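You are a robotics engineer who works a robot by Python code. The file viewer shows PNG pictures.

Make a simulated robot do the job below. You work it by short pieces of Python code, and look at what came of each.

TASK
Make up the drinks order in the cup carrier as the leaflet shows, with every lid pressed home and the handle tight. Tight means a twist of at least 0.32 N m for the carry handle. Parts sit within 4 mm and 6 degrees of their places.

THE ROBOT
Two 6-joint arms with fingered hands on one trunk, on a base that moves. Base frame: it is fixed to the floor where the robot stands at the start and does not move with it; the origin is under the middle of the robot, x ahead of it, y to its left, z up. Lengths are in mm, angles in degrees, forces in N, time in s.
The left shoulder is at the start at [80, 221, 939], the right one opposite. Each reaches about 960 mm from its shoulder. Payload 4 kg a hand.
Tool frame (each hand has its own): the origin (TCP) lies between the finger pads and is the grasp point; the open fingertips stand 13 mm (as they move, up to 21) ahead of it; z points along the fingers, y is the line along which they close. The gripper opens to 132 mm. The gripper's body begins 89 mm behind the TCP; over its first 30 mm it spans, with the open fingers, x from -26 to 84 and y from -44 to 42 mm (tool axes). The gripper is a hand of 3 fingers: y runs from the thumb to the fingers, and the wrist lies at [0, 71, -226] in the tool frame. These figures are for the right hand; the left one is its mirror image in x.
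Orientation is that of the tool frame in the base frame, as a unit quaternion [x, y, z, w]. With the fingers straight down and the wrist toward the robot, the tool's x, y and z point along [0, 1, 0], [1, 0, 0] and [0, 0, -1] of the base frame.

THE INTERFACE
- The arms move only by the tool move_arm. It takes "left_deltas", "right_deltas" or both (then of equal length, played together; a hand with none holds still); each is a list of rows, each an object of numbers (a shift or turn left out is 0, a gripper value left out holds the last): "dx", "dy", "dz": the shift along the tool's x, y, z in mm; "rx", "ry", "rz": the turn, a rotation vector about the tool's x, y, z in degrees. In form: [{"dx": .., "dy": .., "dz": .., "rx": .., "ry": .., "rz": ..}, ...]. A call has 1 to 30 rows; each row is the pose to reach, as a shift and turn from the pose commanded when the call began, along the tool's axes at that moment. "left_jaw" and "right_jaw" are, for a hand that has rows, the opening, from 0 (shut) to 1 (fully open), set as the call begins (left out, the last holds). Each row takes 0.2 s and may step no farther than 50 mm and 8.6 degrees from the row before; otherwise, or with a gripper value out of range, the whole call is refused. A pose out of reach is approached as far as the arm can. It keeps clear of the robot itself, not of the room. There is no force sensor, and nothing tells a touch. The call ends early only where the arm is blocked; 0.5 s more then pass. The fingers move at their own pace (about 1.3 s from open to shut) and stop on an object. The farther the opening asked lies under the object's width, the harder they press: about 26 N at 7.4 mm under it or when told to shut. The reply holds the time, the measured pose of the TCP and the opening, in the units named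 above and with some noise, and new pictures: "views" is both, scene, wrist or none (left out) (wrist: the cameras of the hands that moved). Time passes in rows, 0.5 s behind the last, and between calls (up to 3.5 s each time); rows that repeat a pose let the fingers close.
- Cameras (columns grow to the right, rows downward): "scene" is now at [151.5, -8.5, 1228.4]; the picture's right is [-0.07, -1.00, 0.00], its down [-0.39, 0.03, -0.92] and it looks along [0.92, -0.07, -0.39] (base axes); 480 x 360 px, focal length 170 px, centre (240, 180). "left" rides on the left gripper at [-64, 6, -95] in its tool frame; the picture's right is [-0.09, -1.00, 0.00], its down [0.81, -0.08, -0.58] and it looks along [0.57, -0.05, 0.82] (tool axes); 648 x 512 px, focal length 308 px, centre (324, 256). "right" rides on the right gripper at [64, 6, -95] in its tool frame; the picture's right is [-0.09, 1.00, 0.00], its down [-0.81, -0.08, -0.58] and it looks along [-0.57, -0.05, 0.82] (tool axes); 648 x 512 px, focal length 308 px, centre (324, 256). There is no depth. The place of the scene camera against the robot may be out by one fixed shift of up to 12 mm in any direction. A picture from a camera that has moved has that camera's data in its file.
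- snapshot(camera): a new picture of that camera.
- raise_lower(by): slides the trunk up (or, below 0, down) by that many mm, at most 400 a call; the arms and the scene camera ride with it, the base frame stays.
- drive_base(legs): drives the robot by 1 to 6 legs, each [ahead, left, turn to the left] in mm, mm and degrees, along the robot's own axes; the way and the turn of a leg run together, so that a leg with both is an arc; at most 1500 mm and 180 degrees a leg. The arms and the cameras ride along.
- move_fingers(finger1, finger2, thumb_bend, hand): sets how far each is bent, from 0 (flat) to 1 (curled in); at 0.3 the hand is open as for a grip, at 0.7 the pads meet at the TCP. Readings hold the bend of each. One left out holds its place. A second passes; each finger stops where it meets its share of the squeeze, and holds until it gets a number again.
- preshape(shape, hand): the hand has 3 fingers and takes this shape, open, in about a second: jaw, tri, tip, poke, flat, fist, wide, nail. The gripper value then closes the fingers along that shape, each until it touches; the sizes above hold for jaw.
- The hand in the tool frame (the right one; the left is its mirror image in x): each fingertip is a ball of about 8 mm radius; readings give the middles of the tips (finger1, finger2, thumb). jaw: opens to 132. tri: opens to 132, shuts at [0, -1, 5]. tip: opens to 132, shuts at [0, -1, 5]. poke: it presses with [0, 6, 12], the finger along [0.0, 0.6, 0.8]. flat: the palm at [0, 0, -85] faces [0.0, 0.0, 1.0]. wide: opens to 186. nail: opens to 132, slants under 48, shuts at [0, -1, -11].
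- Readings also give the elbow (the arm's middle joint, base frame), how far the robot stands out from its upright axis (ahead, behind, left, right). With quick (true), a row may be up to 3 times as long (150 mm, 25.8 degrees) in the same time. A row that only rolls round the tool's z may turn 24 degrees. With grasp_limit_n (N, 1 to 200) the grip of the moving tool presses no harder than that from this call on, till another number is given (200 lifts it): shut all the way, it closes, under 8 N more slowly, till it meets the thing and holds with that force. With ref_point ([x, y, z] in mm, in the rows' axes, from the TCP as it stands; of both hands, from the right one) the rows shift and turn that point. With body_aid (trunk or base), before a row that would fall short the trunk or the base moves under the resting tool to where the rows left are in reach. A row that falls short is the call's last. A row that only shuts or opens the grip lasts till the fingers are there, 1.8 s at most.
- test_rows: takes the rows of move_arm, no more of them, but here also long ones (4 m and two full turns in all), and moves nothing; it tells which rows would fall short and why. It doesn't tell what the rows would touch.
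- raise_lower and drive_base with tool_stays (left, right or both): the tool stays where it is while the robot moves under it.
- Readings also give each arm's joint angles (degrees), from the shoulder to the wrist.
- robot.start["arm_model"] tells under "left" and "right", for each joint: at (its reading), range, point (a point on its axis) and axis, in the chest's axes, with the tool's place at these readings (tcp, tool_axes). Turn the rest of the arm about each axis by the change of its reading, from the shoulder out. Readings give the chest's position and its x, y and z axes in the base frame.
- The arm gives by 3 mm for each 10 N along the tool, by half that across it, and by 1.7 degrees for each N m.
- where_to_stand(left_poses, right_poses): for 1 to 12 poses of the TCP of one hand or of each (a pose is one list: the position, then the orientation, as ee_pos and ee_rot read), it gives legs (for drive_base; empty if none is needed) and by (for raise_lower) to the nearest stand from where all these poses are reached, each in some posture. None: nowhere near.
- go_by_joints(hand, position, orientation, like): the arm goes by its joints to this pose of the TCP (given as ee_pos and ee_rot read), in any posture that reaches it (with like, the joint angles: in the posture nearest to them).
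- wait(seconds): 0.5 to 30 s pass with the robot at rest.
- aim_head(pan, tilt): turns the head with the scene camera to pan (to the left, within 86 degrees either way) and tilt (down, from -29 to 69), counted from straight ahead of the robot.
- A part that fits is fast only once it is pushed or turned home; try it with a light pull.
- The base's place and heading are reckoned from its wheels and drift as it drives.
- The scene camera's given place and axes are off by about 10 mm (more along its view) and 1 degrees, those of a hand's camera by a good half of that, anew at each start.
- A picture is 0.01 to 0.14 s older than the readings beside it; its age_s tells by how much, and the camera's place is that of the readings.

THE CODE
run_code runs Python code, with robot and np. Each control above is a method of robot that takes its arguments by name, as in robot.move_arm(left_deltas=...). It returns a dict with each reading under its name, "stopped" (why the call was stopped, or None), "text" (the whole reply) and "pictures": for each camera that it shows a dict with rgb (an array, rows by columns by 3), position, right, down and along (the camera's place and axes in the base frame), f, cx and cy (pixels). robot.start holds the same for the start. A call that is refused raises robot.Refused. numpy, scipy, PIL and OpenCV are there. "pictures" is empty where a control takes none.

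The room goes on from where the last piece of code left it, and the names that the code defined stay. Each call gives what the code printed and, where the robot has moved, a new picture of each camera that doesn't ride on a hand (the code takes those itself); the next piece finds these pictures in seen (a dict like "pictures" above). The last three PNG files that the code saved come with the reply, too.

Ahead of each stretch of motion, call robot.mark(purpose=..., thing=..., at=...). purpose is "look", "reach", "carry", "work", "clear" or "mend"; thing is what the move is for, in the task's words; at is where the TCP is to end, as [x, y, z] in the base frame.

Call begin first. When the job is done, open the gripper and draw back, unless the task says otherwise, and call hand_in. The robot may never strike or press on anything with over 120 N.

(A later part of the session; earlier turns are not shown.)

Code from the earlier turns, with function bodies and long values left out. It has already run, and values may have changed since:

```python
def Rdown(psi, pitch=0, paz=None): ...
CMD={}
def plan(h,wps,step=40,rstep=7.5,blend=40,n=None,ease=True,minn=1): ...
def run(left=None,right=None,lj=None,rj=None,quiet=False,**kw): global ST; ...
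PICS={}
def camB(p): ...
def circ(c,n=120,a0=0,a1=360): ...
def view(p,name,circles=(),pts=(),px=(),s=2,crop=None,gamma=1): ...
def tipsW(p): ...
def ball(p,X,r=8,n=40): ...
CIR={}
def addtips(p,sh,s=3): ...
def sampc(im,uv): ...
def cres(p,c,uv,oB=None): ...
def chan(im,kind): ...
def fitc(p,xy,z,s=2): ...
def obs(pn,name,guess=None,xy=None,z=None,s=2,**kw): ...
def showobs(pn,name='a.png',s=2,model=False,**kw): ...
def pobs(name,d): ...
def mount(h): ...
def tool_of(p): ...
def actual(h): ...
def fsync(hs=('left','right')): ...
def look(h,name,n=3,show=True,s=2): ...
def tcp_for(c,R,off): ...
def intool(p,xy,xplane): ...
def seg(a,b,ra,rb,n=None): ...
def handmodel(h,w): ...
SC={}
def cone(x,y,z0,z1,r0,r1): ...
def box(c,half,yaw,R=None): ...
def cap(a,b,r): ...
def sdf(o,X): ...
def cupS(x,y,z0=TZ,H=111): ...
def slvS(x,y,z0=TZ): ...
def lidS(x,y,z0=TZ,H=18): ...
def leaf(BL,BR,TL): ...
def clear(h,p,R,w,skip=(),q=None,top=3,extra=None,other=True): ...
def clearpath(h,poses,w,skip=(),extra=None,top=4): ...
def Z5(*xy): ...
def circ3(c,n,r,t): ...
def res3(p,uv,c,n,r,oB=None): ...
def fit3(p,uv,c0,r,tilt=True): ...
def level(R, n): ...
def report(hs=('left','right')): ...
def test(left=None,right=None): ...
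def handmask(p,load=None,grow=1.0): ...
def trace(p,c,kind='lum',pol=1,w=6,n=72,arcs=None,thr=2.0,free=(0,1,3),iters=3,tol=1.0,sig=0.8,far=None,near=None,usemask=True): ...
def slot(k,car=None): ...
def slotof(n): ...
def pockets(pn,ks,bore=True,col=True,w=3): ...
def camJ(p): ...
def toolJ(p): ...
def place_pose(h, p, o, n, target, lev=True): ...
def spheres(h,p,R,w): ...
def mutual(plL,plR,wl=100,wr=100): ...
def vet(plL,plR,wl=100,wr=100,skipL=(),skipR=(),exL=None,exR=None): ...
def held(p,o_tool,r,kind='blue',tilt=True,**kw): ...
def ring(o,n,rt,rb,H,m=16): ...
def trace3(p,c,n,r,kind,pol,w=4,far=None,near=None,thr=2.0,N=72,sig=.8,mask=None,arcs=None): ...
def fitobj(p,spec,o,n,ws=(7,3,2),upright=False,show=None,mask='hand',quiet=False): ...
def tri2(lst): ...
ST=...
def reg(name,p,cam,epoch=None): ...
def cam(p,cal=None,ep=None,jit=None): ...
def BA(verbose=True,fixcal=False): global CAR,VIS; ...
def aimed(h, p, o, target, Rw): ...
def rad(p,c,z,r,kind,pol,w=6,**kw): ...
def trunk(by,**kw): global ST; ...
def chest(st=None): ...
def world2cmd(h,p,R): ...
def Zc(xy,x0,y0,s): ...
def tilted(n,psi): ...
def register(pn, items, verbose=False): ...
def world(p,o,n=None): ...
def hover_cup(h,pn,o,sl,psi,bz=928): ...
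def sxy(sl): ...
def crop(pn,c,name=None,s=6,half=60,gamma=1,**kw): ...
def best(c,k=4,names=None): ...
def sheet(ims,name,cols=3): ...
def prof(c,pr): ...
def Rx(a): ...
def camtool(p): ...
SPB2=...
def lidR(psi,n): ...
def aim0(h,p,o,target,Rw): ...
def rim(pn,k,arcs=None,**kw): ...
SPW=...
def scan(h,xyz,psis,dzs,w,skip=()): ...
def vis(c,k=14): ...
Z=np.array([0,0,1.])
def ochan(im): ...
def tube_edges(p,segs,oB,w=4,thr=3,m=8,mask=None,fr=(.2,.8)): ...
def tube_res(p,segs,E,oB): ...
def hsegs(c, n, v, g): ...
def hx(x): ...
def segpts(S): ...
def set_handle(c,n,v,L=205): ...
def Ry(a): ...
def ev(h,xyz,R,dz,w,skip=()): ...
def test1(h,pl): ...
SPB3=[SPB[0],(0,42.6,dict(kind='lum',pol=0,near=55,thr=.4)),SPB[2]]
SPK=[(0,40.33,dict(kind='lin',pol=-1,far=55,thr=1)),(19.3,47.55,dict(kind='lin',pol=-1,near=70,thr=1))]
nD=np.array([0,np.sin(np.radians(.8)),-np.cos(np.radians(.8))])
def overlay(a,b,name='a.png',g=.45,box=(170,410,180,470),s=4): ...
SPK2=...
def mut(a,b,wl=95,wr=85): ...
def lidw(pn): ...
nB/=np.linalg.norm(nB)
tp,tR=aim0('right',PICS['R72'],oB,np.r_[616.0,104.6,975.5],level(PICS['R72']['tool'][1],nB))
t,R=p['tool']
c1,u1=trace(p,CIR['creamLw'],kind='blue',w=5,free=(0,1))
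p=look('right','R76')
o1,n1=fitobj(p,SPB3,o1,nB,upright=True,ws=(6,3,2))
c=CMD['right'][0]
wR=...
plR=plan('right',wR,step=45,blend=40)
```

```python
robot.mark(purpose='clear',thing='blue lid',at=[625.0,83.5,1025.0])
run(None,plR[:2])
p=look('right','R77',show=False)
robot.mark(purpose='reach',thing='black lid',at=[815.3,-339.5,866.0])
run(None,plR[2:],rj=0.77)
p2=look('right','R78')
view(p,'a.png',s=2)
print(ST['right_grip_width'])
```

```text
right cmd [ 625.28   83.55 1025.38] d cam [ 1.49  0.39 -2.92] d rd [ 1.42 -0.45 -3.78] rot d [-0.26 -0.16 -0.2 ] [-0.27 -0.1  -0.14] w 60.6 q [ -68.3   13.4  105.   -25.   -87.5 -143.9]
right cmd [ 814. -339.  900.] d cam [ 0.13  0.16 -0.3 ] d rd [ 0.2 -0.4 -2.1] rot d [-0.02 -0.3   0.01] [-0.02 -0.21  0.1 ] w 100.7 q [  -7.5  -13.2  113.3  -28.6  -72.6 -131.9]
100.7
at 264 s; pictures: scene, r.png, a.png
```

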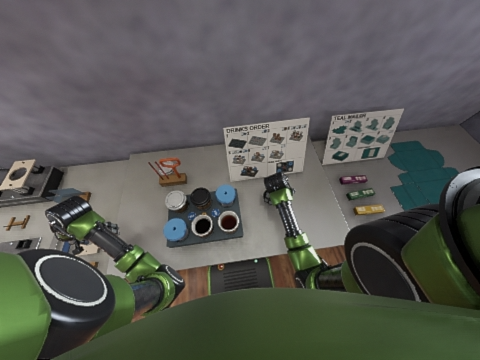

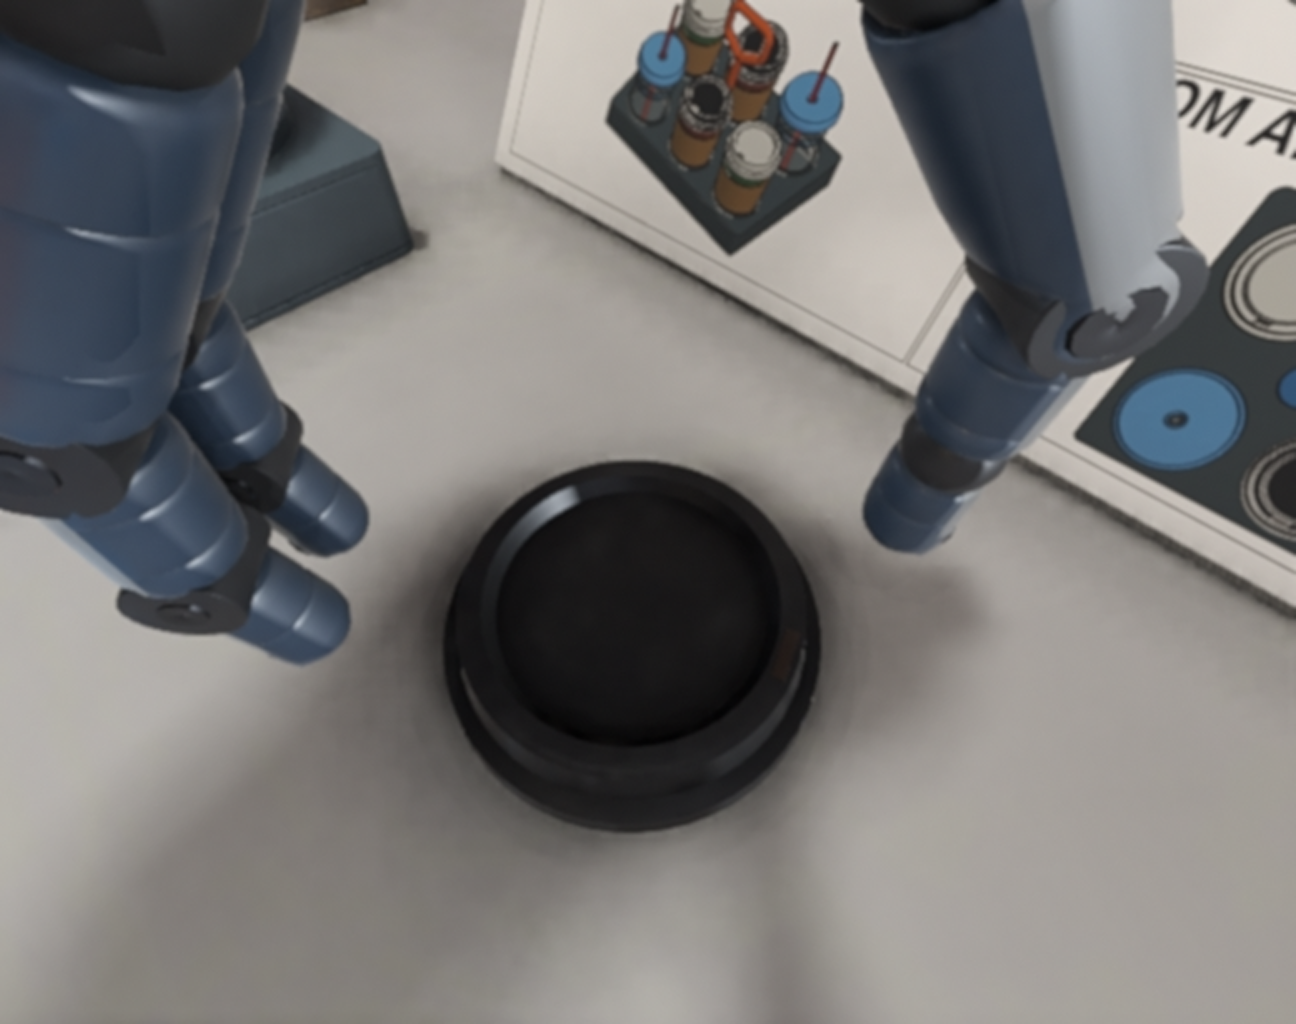

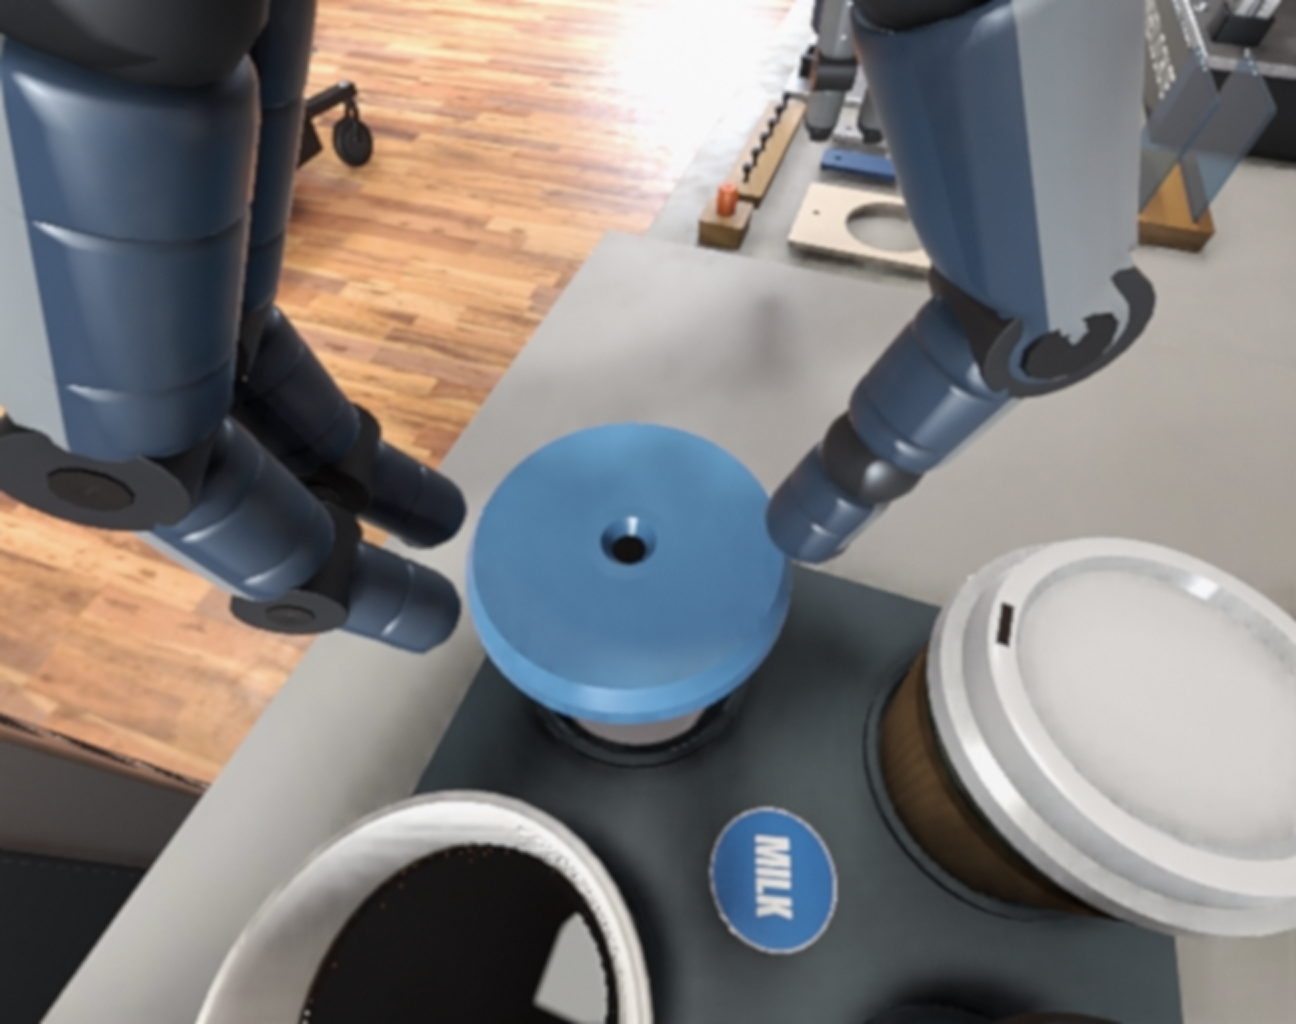

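```python
p=PICS['R77'];t,R=p['tool']
o,n=fitobj(p,SPB3,R.T@(np.array([614.3,105,976.5])-t),R.T@Z,show='a.png')
p=PICS['R78'];t,R=p['tool']
o,n=fitobj(p,SPK,R.T@(np.array([815.3,-339.5,869.6])-t),R.T@Z,upright=True,show='b.png')
lc=t+R@o;print(lc)
```

```text
R77 centre [615.66 104.55 978.85] tilt [-0.72  1.48] in tool [-23.37  -3.37  43.49] [ -2.58   1.15 -99.96] pts [22, 18, 9] med 0.19
R78 centre [ 815.33 -340.15  869.25] tilt [-0. -0.] in tool [ 0.6  -1.97 30.42] [  -0.23    0.93 -100.  ] pts [22, 27] med 0.12
[ 815.33 -340.15  869.25]
at 264 s; pictures: a.png, b.png
```

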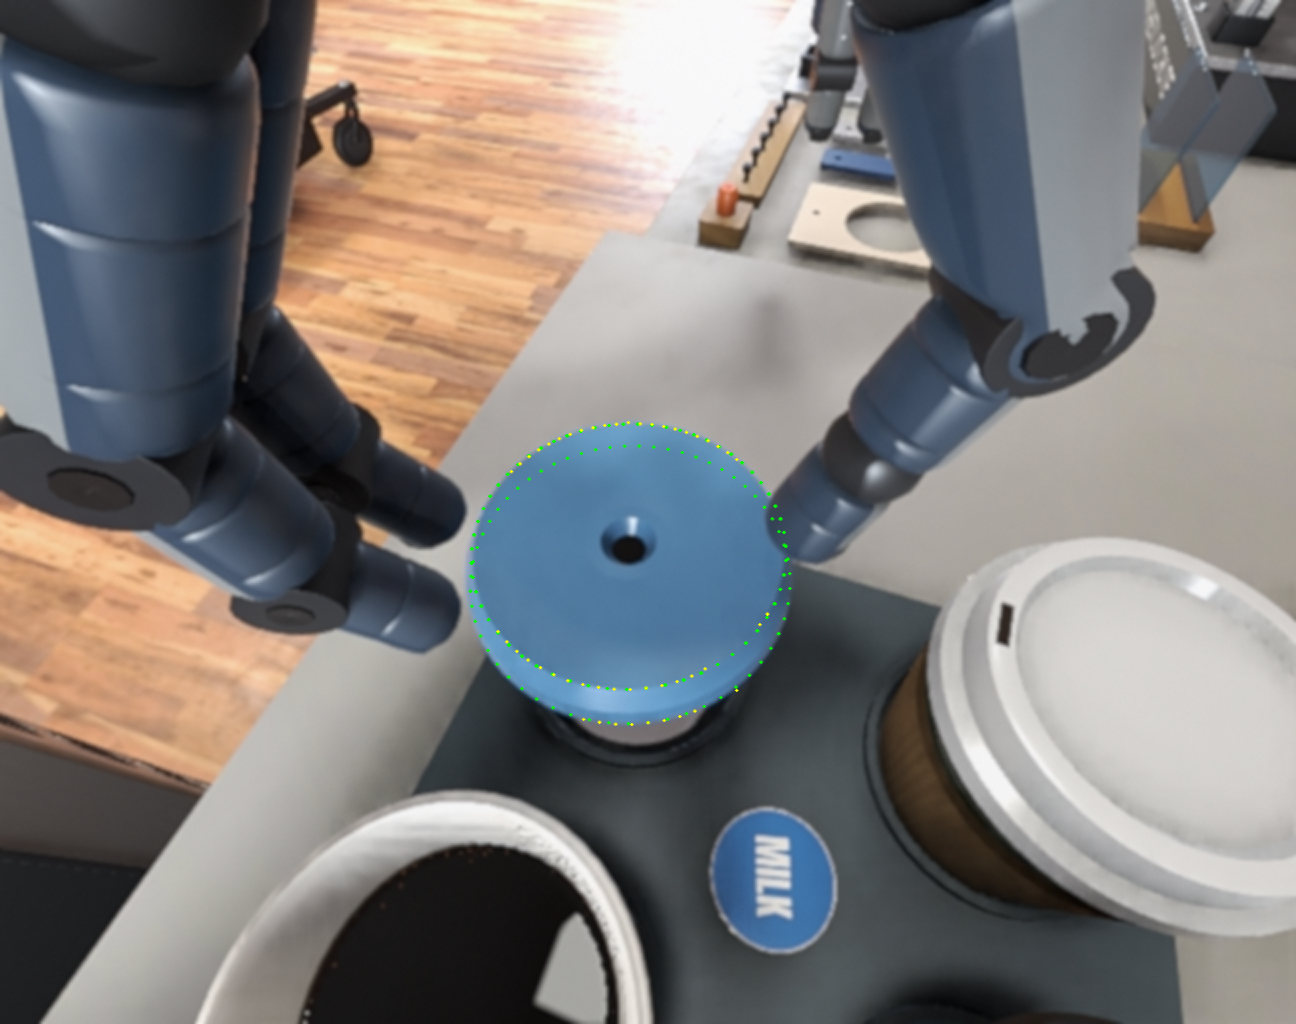

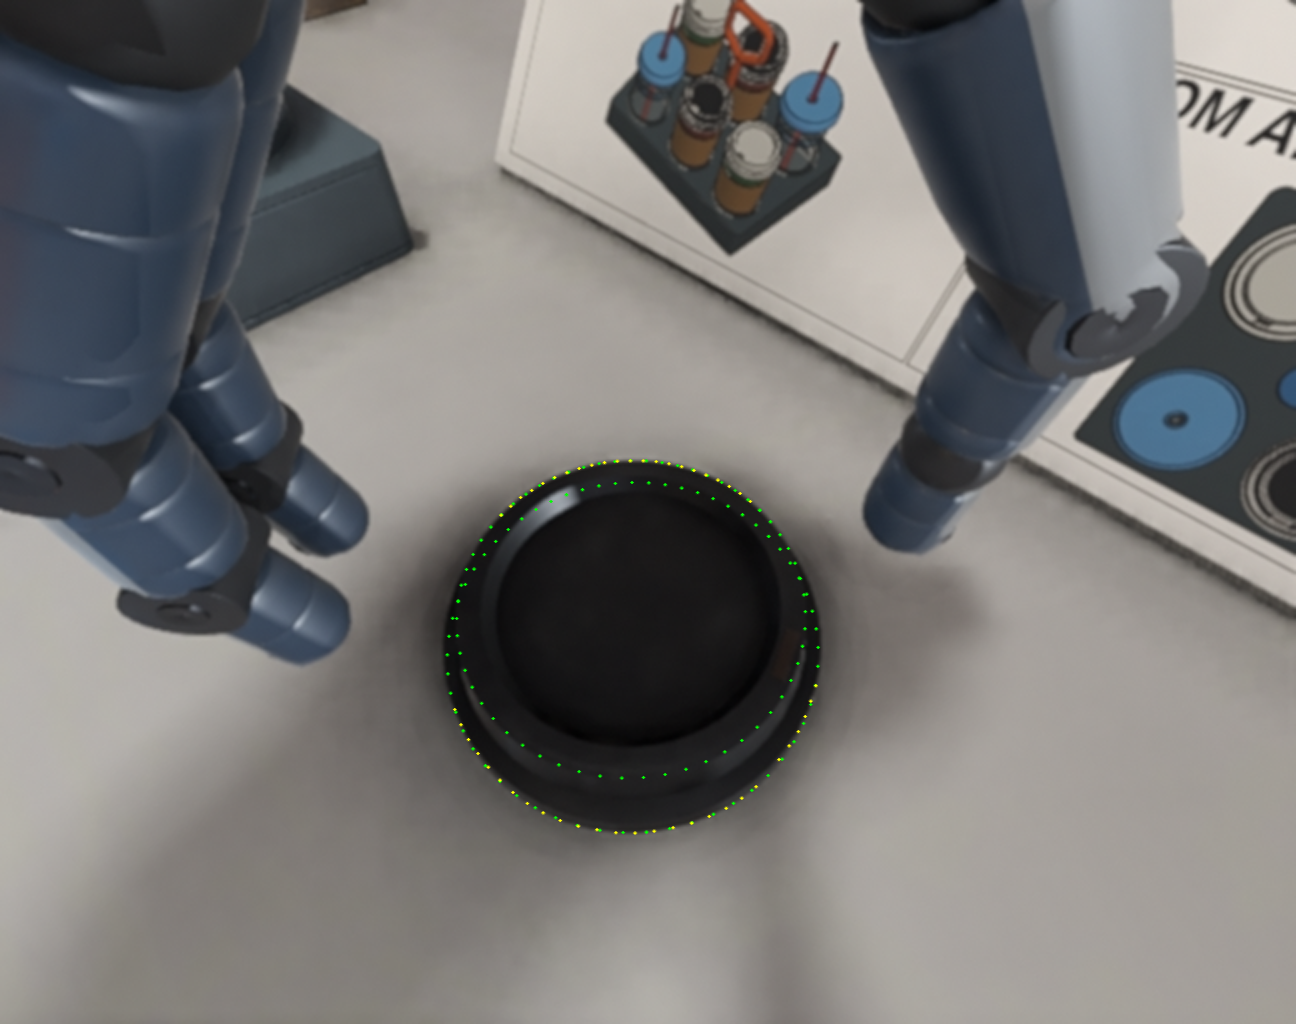

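```python
p=PICS['R77'];t,R=p['tool']
o,n=fitobj(p,SPB3,R.T@(np.array([614.3,105,976.5])-t),R.T@Z,upright=True)
o,n=fitobj(p,SPW,R.T@(np.array([745.5,126,981.5])-t),R.T@Z,upright=True,show='a.png')
print(CIR['rFM'],CIR['creamLw'])
for k in ['rFM','creamLw']:
    c,uv=trace(p,CIR[k].copy(),kind='lin',pol=1,w=4,free=(0,1,2),thr=1.5);print(k,c,len(uv))
for pn in ['R74','R75','R76']:
    q=PICS[pn];t,R=q['tool'];print(pn,t)
    try: fitobj(q,SPB3,R.T@(np.array([614.3,105,976.5])-t),R.T@Z,upright=True)
    except Exception as e: print(e)
```

```text
R77 centre [615.02 105.32 976.78] tilt [-0.  0.] in tool [-24.38  -3.33  45.56] [  0.26   1.6  -99.99] pts [22, 18, 11] med 0.10
R77 centre [746.45 126.48 982.68] tilt [0. 0.] in tool [  33.52 -123.1    37.89] [  0.26   1.6  -99.99] pts [11, 22, 24] med 0.34
[632.83  -7.81 967.83  44.36] [688.75  58.65 903.55  18.03]
rFM [633.16  -7.36 967.96  44.36] 30
creamLw [687.5   56.77 919.57  18.03] 72
R74 [615.79 105.63 973.92]
R74 centre [615.46 105.02 975.82] tilt [-0.  0.] in tool [ 0.27  0.65 -1.89] [  -0.27    0.94 -100.  ] pts [22, 20, 6] med 0.11
R75 [613.94 105.65 989.19]
R75 centre [613.84 104.39 975.15] tilt [-0.  0.] in tool [ 0.92  0.67 14.04] [  0.07   1.26 -99.99] pts [22, 21, 3] med 0.13
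R76 [615.34 106.88 989.01]
R76 centre [614.61 105.6  976.29] tilt [-0. -0.] in tool [ 0.61  1.13 12.74] [ -0.47   1.82 -99.98] pts [22, 21, 3] med 0.20
at 264 s; pictures: a.png
```

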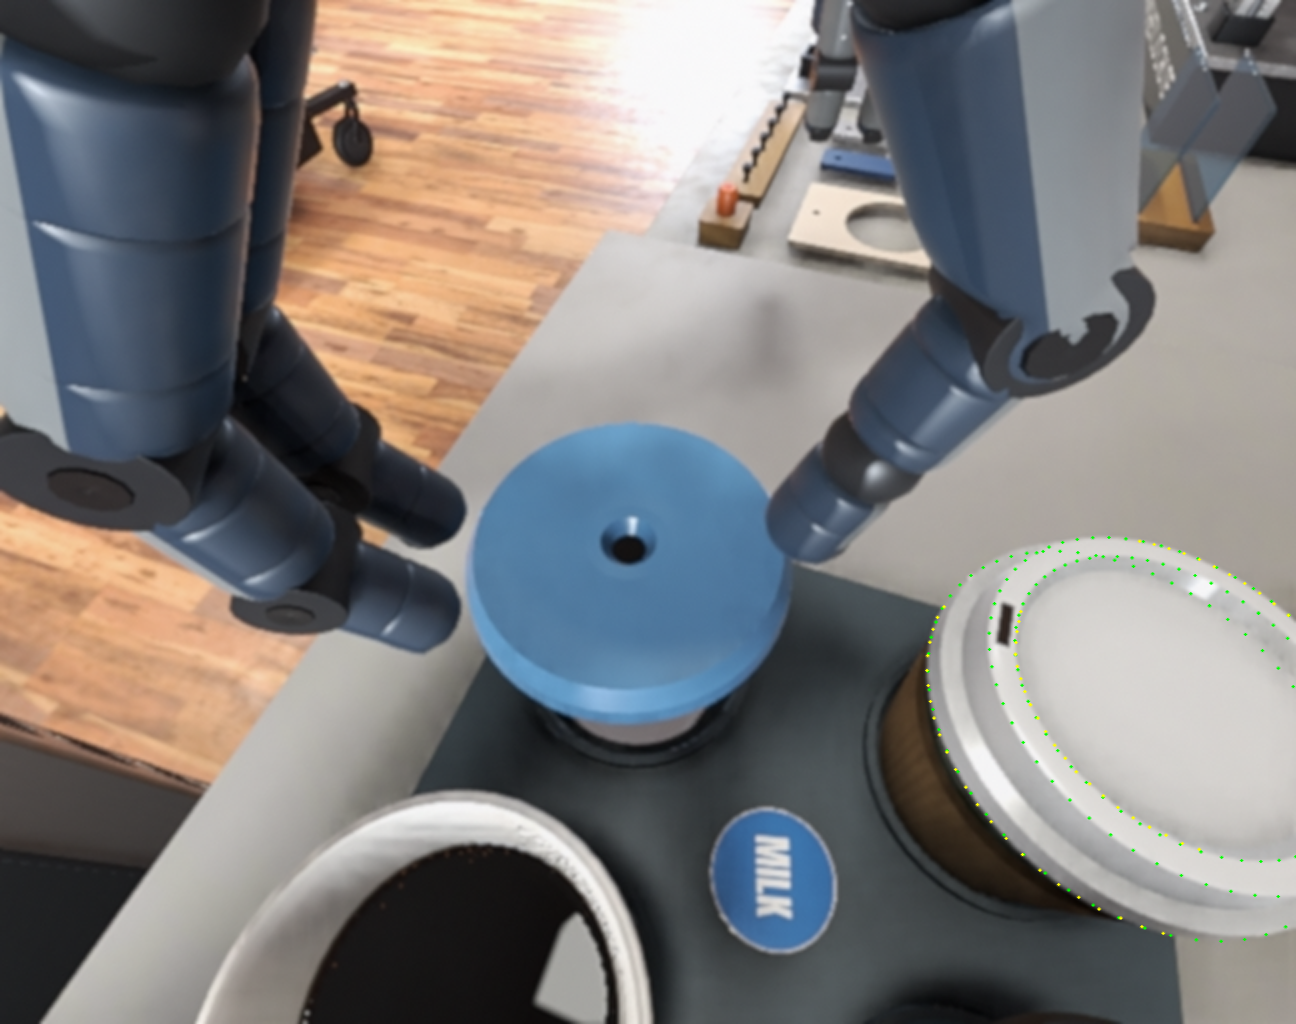

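```python
p=PICS['R78'];lc=np.array([815.33,-340.15,869.6])
g=aim0('right',p,np.array([0,-0.8,-1.0]),lc,lidR(150,nD));print(g[0])
pl=plan('right',[g],step=14,minn=3)
print(len(pl),test1('right',pl))
run(None,pl)
q=look('right','R79',show=False);t,R=q['tool']
o,n=fitobj(q,SPK,R.T@(lc-t),R.T@Z,upright=True,show='a.png')
```

```text
[ 814.49 -339.9   868.92]
4 ok
right cmd [ 814.49 -339.9   868.92] d cam [ 2.2  -0.22 -1.79] d rd [ 1.11 -1.6  -1.32] rot d [-0.09 -0.09  0.02] [-0.17 -0.05  0.17] w 100.7 q [  -7.1  -12.9  107.9  -29.1  -68.4 -129.9]
R79 centre [ 816.71 -340.19  868.4 ] tilt [0. 0.] in tool [ 0.05 -0.03 -1.27] [  0.29   1.65 -99.99] pts [22, 25] med 0.09
at 265 s; pictures: scene, a.png
```

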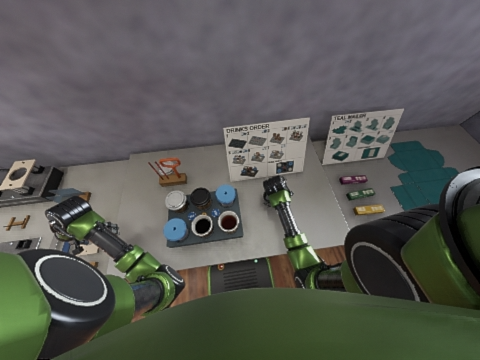

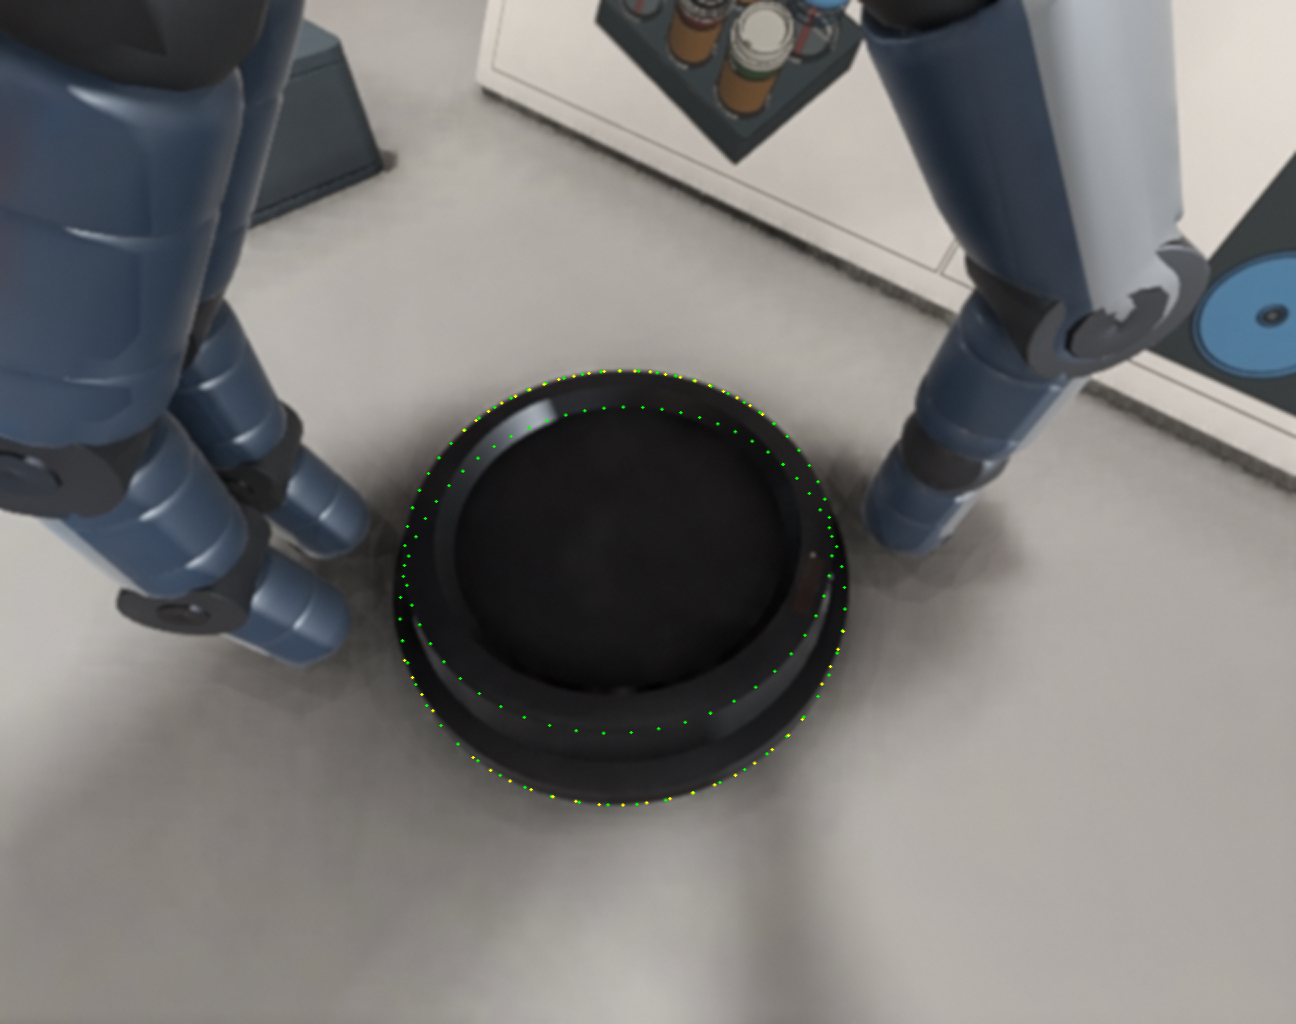

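```python
run(None,[CMD['right']],rj=0.0,grasp_limit_n=12)
q=look('right','R80',show=False);t,R=q['tool']
o,n=fitobj(q,SPK,o,n,upright=True)
print(ST['right_grip_width'],ST['right_fingertips'])
if 70<ST['right_grip_width']<78:
    robot.mark(purpose='carry',thing='black lid',at=[632.8,-7.6,981.0])
    cp,cR=CMD['right']
    run(None,[(cp+[0,0,d],cR) for d in (3,9,17,26)])
    q=look('right','R81',show=False)
    o,n=fitobj(q,SPK,o,n,show='a.png')
    print(ST['right_grip_width'])
```

```text
right cmd [ 814.49 -339.9   868.92] d cam [ 2.69  0.58 -0.3 ] d rd [ 1.61 -0.6  -2.32] rot d [-0.04 -0.16  0.04] [-0.17 -0.05  0.17] w 83.0 q [  -7.1  -12.8  108.   -29.1  -68.4 -130. ]
R80 centre [ 815.61 -338.2   869.41] tilt [0. 0.] in tool [-0.18  1.94 -0.76] [  0.15   1.59 -99.99] pts [22, 25] med 0.09
83.0 [[13.1, 49.4, 5.4], [-12.4, 50.6, 5.1], [0.2, -50.2, 4.3]]
at 266 s; pictures: scene
```

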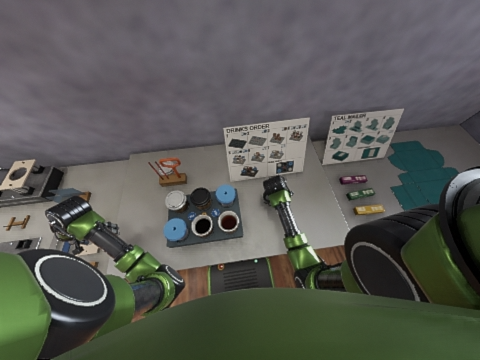

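```python
for k,v in PICS.items():
    if 'tips' in v and (k[0]=='L' and int(''.join(ch for ch in k[1:] if ch.isdigit()) or 0)>44): print(k,np.round(v['tool'][0]),v['tips'][:,1],v['tips'][:,2])
view(PICS['R80'],'a.png');
```

```text
L45 [502. 290. 905.] [ 65.4  65.4 -66.9] [6.4 6.  4.3]
L46 [500. 292. 871.] [ 65.4  65.4 -66.9] [6.4 6.  4.3]
L47 [502. 294. 869.] [ 45.5  45.  -51.9] [4.8 4.9 4.1]
L48 [503. 295. 893.] [ 43.5  44.3 -47.6] [4.5 4.9 4.2]
L49 [ 744.  124. 1002.] [ 43.5  44.3 -47.6] [4.5 4.9 4.2]
L50 [745. 125. 980.] [ 43.7  44.3 -46.9] [5.  4.9 3.9]
L51 [744. 125. 987.] [ 42.4  44.3 -48.3] [5.  4.9 3.9]
L52 [742. 126. 979.] [ 55.3  54.6 -57.2] [4.7 5.3 4.3]
L53 [1019.   63. 1011.] [ 55.3  54.6 -57.2] [4.7 5.3 4.3]
L54 [1019.   60.  905.] [ 55.3  54.6 -57.2] [4.7 5.3 4.3]
L55 [1021.   64.  867.] [ 58.5  59.  -60.1] [4.7 4.9 4.7]
L56 [1022.   63.  869.] [ 46.3  46.7 -47.3] [5.  5.8 4. ]
L57 [1020.   63.  893.] [ 46.   45.4 -44.9] [4.7 5.1 3.5]
L58 [ 764.   15. 1003.] [ 46.   45.4 -44.9] [4.7 5.1 3.5]
L59 [763.  14. 982.] [ 46.   45.4 -44.9] [4.7 5.1 3.5]
at 266 s; pictures: a.png
```

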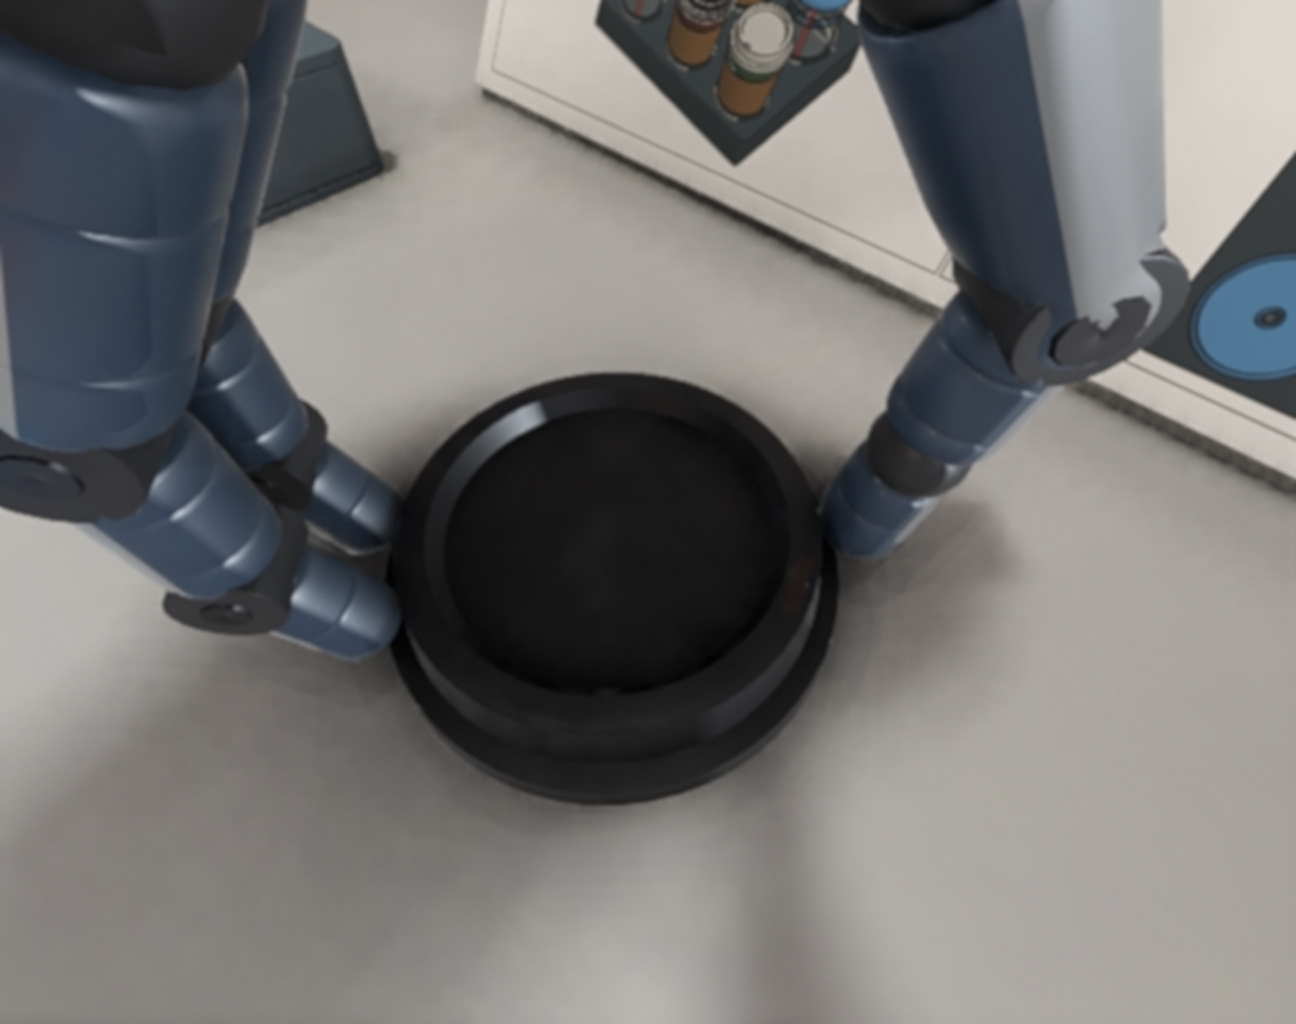

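```python
robot.mark(purpose='carry',thing='black lid',at=[632.8,-7.6,981.0])
cp,cR=CMD['right']
run(None,[(cp+[0,0,d],cR) for d in (1,3,8,16,26)])
q=look('right','R81',show=False)
o,n=fitobj(q,SPK,o,n,show='a.png')
print(ST['right_grip_width'],ST['right_fingertips'])
```

```text
right cmd [ 814.49 -339.9   894.92] d cam [ 0.62 -0.14 -1.41] d rd [-0.09 -0.4  -2.22] rot d [-0.05  0.    0.04] [-0.17 -0.05  0.17] w 71.9 q [  -7.2  -12.9  112.3  -28.4  -72.2 -132.1]
R81 centre [ 813.57 -338.77  891.49] tilt [0.29 0.05] in tool [-0.34  1.94  2.05] [ -0.01   1.41 -99.99] pts [22, 21] med 0.07
71.9 [[10.7, 44.7, 5.3], [-11.8, 44.4, 5.5], [0.6, -44.5, 3.3]]
at 268 s; pictures: scene, a.png
```

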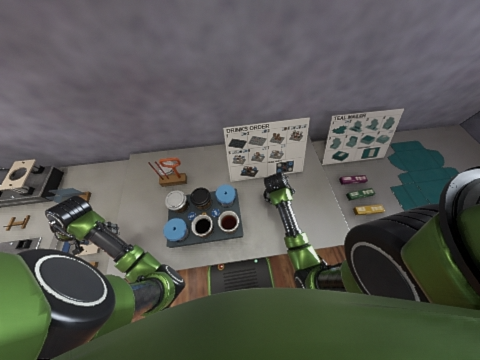

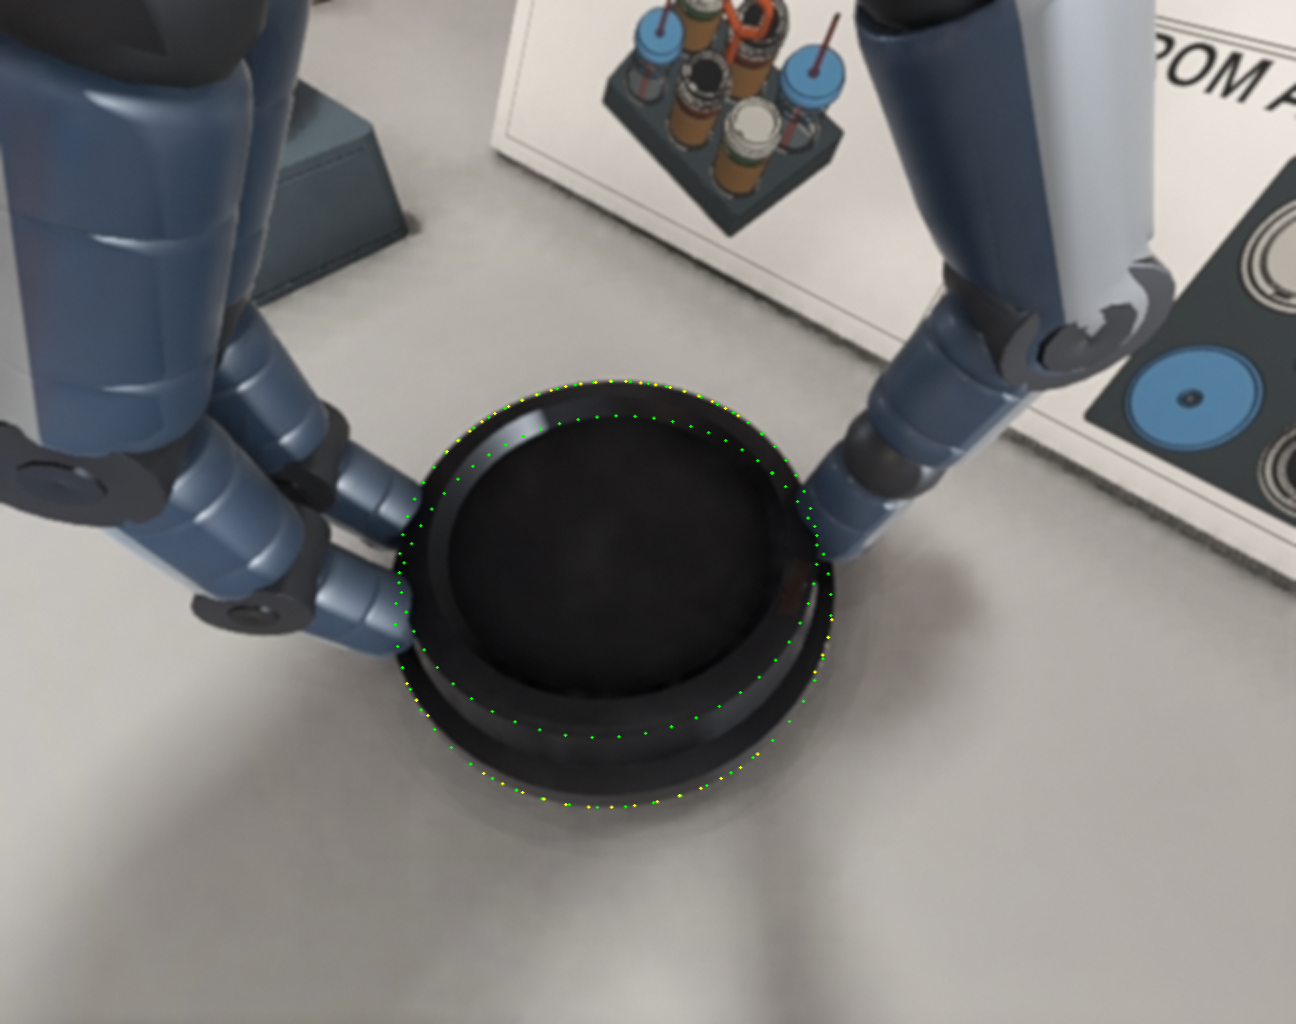

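```python
oK,nK=o.copy(),n.copy()
for pn,sp in [('L48',SPW),('L49',SPW),('L57',SPK),('L58',SPK2)]:
    try: fitobj(PICS[pn],sp,np.array([0,-1,1.]),np.array([0,0.013,-1]))
    except Exception as e: print(pn,e)
SC.pop('blB',None)
for psi in (170,180,188,196,205):
    print(psi,ev('right',[632.8,-7.6,978],lidR(psi,nK),0,100,skip=('cFM','sFM')),ev('right',[632.8,-7.6,978],lidR(psi,nK),0,74,skip=('cFM','sFM')))
```

```text
L48 centre [501.56 296.33 893.6 ] tilt [0.03 0.14] in tool [ 0.17 -1.85 -0.22] [ -0.31   1.2  -99.99] pts [22, 22, 26] med 0.07
L49 centre [ 745.16  124.92 1002.19] tilt [-0.6  0.3] in tool [ 0.11 -1.89 -0.56] [ -0.28   1.24 -99.99] pts [13, 22, 23] med 0.09
L57 centre [1019.28   61.83  892.79] tilt [-0.22  0.16] in tool [0.41 0.9  0.04] [ -0.78   1.33 -99.99] pts [22, 18] med 0.09
L58 centre [ 765.67   15.17 1002.62] tilt [4.48 2.48] in tool [ 0.54 -1.2  -0.15] [ -1.96  -6.81 -99.75] pts [12, 26, 6] med 0.37
170 m9 q4=107 c25 lBM/thumbT m9 q4=107 c34 lBM/thumbM
180 m15 q4=109 c21 lBM/thumbT m15 q4=109 c30 lBM/thumbM
188 m20 q4=110 c20 lBM/thumbT m20 q4=110 c29 lBM/thumbM
196 m24 q4=112 c20 lBM/thumbT m24 q4=112 c30 lBM/thumbM
205 m29 q4=113 c23 lBM/thumbT m29 q4=113 c32 lBM/thumbM
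at 268 s; pictures: none, as the robot has not moved
```

```python
pl=plan('right',[(np.array([775,-305,912.]),lidR(157,nK))],step=22)
print(len(pl),vet(None,pl,wr=74))
run(None,pl)
q=look('right','R82',show=False)
o,n=fitobj(q,SPK,oK,nK,show='a.png')
print(ST['right_grip_width'],ST['right_fingertips'])
```

```text
right rows 5 worst err 0.0 min margin 28.2
right clearance [(85.5, 'leaf1', 'thumbT', 0), (99.7, 'carrier', 'fingerT', 4), (116.4, 'cFR', 'fingerP', 4), (117.4, 'sFR', 'fingerM', 4)]
between arms (np.float64(329.1), 4)
5 True
right cmd [ 775. -305.  912.] d cam [-0.19  0.85 -1.84] d rd [ 0.4 -1.1 -2.9] rot d [-0.   -0.07 -0.1 ] [-0.1  -0.04 -0.1 ] w 71.9 q [ -15.6  -17.8  118.9  -29.   -74.2 -131.3]
R82 centre [ 773.04 -303.05  907.76] tilt [-0.28 -0.25] in tool [-0.32  2.03  2.43] [  0.54   1.58 -99.99] pts [22, 21] med 0.10
71.9 [[10.7, 44.7, 5.3], [-11.8, 44.4, 5.5], [0.6, -44.5, 3.3]]
at 269 s; pictures: scene, a.png
```

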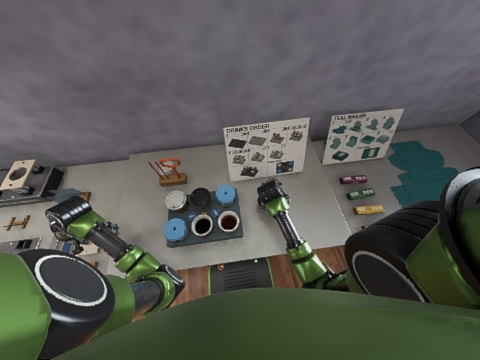

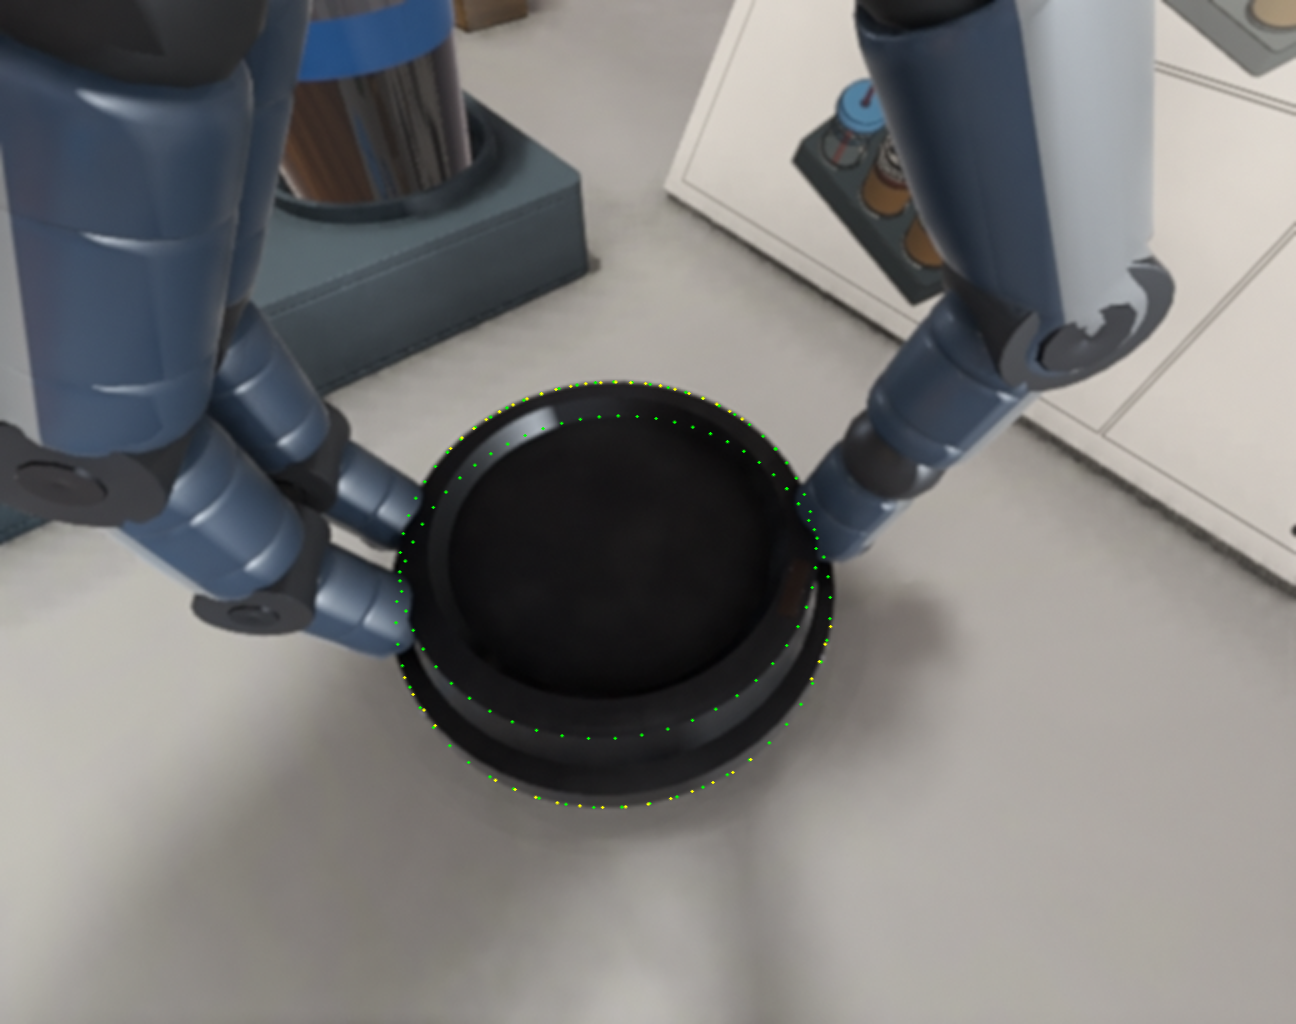

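```python
a=PICS['R81']['rgb'][::-1,::-1].astype(float).mean(2);b=PICS['R82']['rgb'][::-1,::-1].astype(float).mean(2)
def edge(v,lo,hi):
    m=(lo+hi)/2;i=np.where((v[:-1]-m)*(v[1:]-m)<0)[0][0];return i+(m-v[i])/(v[i+1]-v[i])
for im in (a,b):
    L=(im/255)**2.2
    out=[]
    for x in (270,290,310,330,350):
        v=L[180:215,x-2:x+3].mean(1);out.append(180+edge(v,v[:4].mean(),v[-4:].mean()))
    print(np.round(out,2))
    print(np.round(im[392:410,300:310].mean(1)))
for pn in ('R81','R82'):
    q=PICS[pn];fitobj(q,SPK,oK,nK,upright=True)
```

```text
[194.79 191.   189.76 191.78 197.44]
[35. 35. 36. 36. 37. 44. 54. 58. 59. 59. 63. 75. 90. 96. 96. 96. 96. 97.]
[183.97 191.39 189.98 192.14 197.76]
[ 30.  31.  32.  31.  33.  41.  52.  57.  57.  57.  60.  75.  96. 103. 103. 103. 103. 102.]
R81 centre [ 813.45 -338.74  891.41] tilt [0. 0.] in tool [-0.31  2.05  2.13] [  0.31   1.82 -99.98] pts [22, 21] med 0.07
R82 centre [ 773.16 -303.04  907.91] tilt [-0. -0.] in tool [-0.38  1.93  2.28] [ -0.05   1.3  -99.99] pts [22, 22] med 0.08
at 269 s; pictures: none, as the robot has not moved
```

```python
oK,nK=np.array([-0.35,2.0,2.3]),np.array([0.001,0.015,-1.]);nK/=np.linalg.norm(nK)
Rt=lidR(188,nK)
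g=aim0('right',PICS['R82'],oK,[632.9,-7.6,1001.6],Rt);print(g[0])
pl=plan('right',[(np.array([735,-240,1010.]),lidR(165,nK)),(np.array([660,-70,1020.]),lidR(182,nK)),g],step=34,blend=50)
ex=np.array([[oK[0]+40*np.cos(a),oK[1]+40*np.sin(a),oK[2]+12,8] for a in np.linspace(0,2*np.pi,16,endpoint=False)])
print(len(pl),vet(None,pl,wr=74,exR=ex))
print([np.round(r[0]).tolist() for r in pl])
```

```text
[ 635.15   -8.51 1005.71]
right rows 13 worst err 0.0 min margin 14.4
right clearance [(13.3, 'cFM', 'load', 12), (20.3, 'lBR', 'load', 7), (21.1, 'cFR', 'load', 11), (25.2, 'lFL', 'load', 12)]
between arms (np.float64(65.6), 12)
13 True
[[770.0, -297.0, 923.0], [762.0, -283.0, 945.0], [751.0, -266.0, 970.0], [740.0, -247.0, 993.0], [727.0, -221.0, 1007.0], [714.0, -193.0, 1013.0], [701.0, -164.0, 1014.0], [688.0, -134.0, 1016.0], [675.0, -105.0, 1018.0], [663.0, -76.0, 1017.0], [650.0, -46.0, 1014.0], [640.0, -22.0, 1009.0], [635.0, -9.0, 1006.0]]
at 269 s; pictures: scene
```

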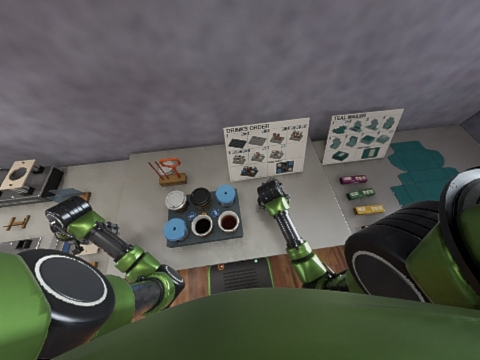

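```python
g=(np.array([633.6,-7.2,1005.7]),g[1])
pl=plan('right',[(np.array([735,-240,1010.]),lidR(165,nK)),(np.array([660,-70,1020.]),lidR(182,nK)),g],step=34,blend=50)
run(None,pl)
q=look('right','R83',show=False)
o,n=fitobj(q,SPK,oK,nK)
t,R=q['tool']
view(q,'a.png',circles=[CIR['rFM'],CIR['nut'],CIR['rFR']],gamma=0.7);
print(ST['right_grip_width'],ST['right_fingertips'],t+R@oK)
```

```text
right cmd [ 633.6   -7.2 1005.7] d cam [ 2.86  1.34 -3.81] d rd [ 2.7 -0.6 -4.4] rot d [-0.01 -0.29 -0.06] [-0.16 -0.28 -0.07] w 71.8 q [ -66.7    3.8  113.7  -36.3  -98.1 -124.3]
R83 centre [ 633.83   -3.1  1000.36] tilt [-2.25  5.22] in tool [-3.1   2.21  1.55] [ -9.29   3.72 -99.5 ] pts [20, 25] med 0.27
71.8 [[10.7, 44.7, 5.3], [-11.8, 44.4, 5.5], [0.6, -44.5, 3.3]] [634.41  -5.8  999.61]
at 272 s; pictures: scene, a.png
```

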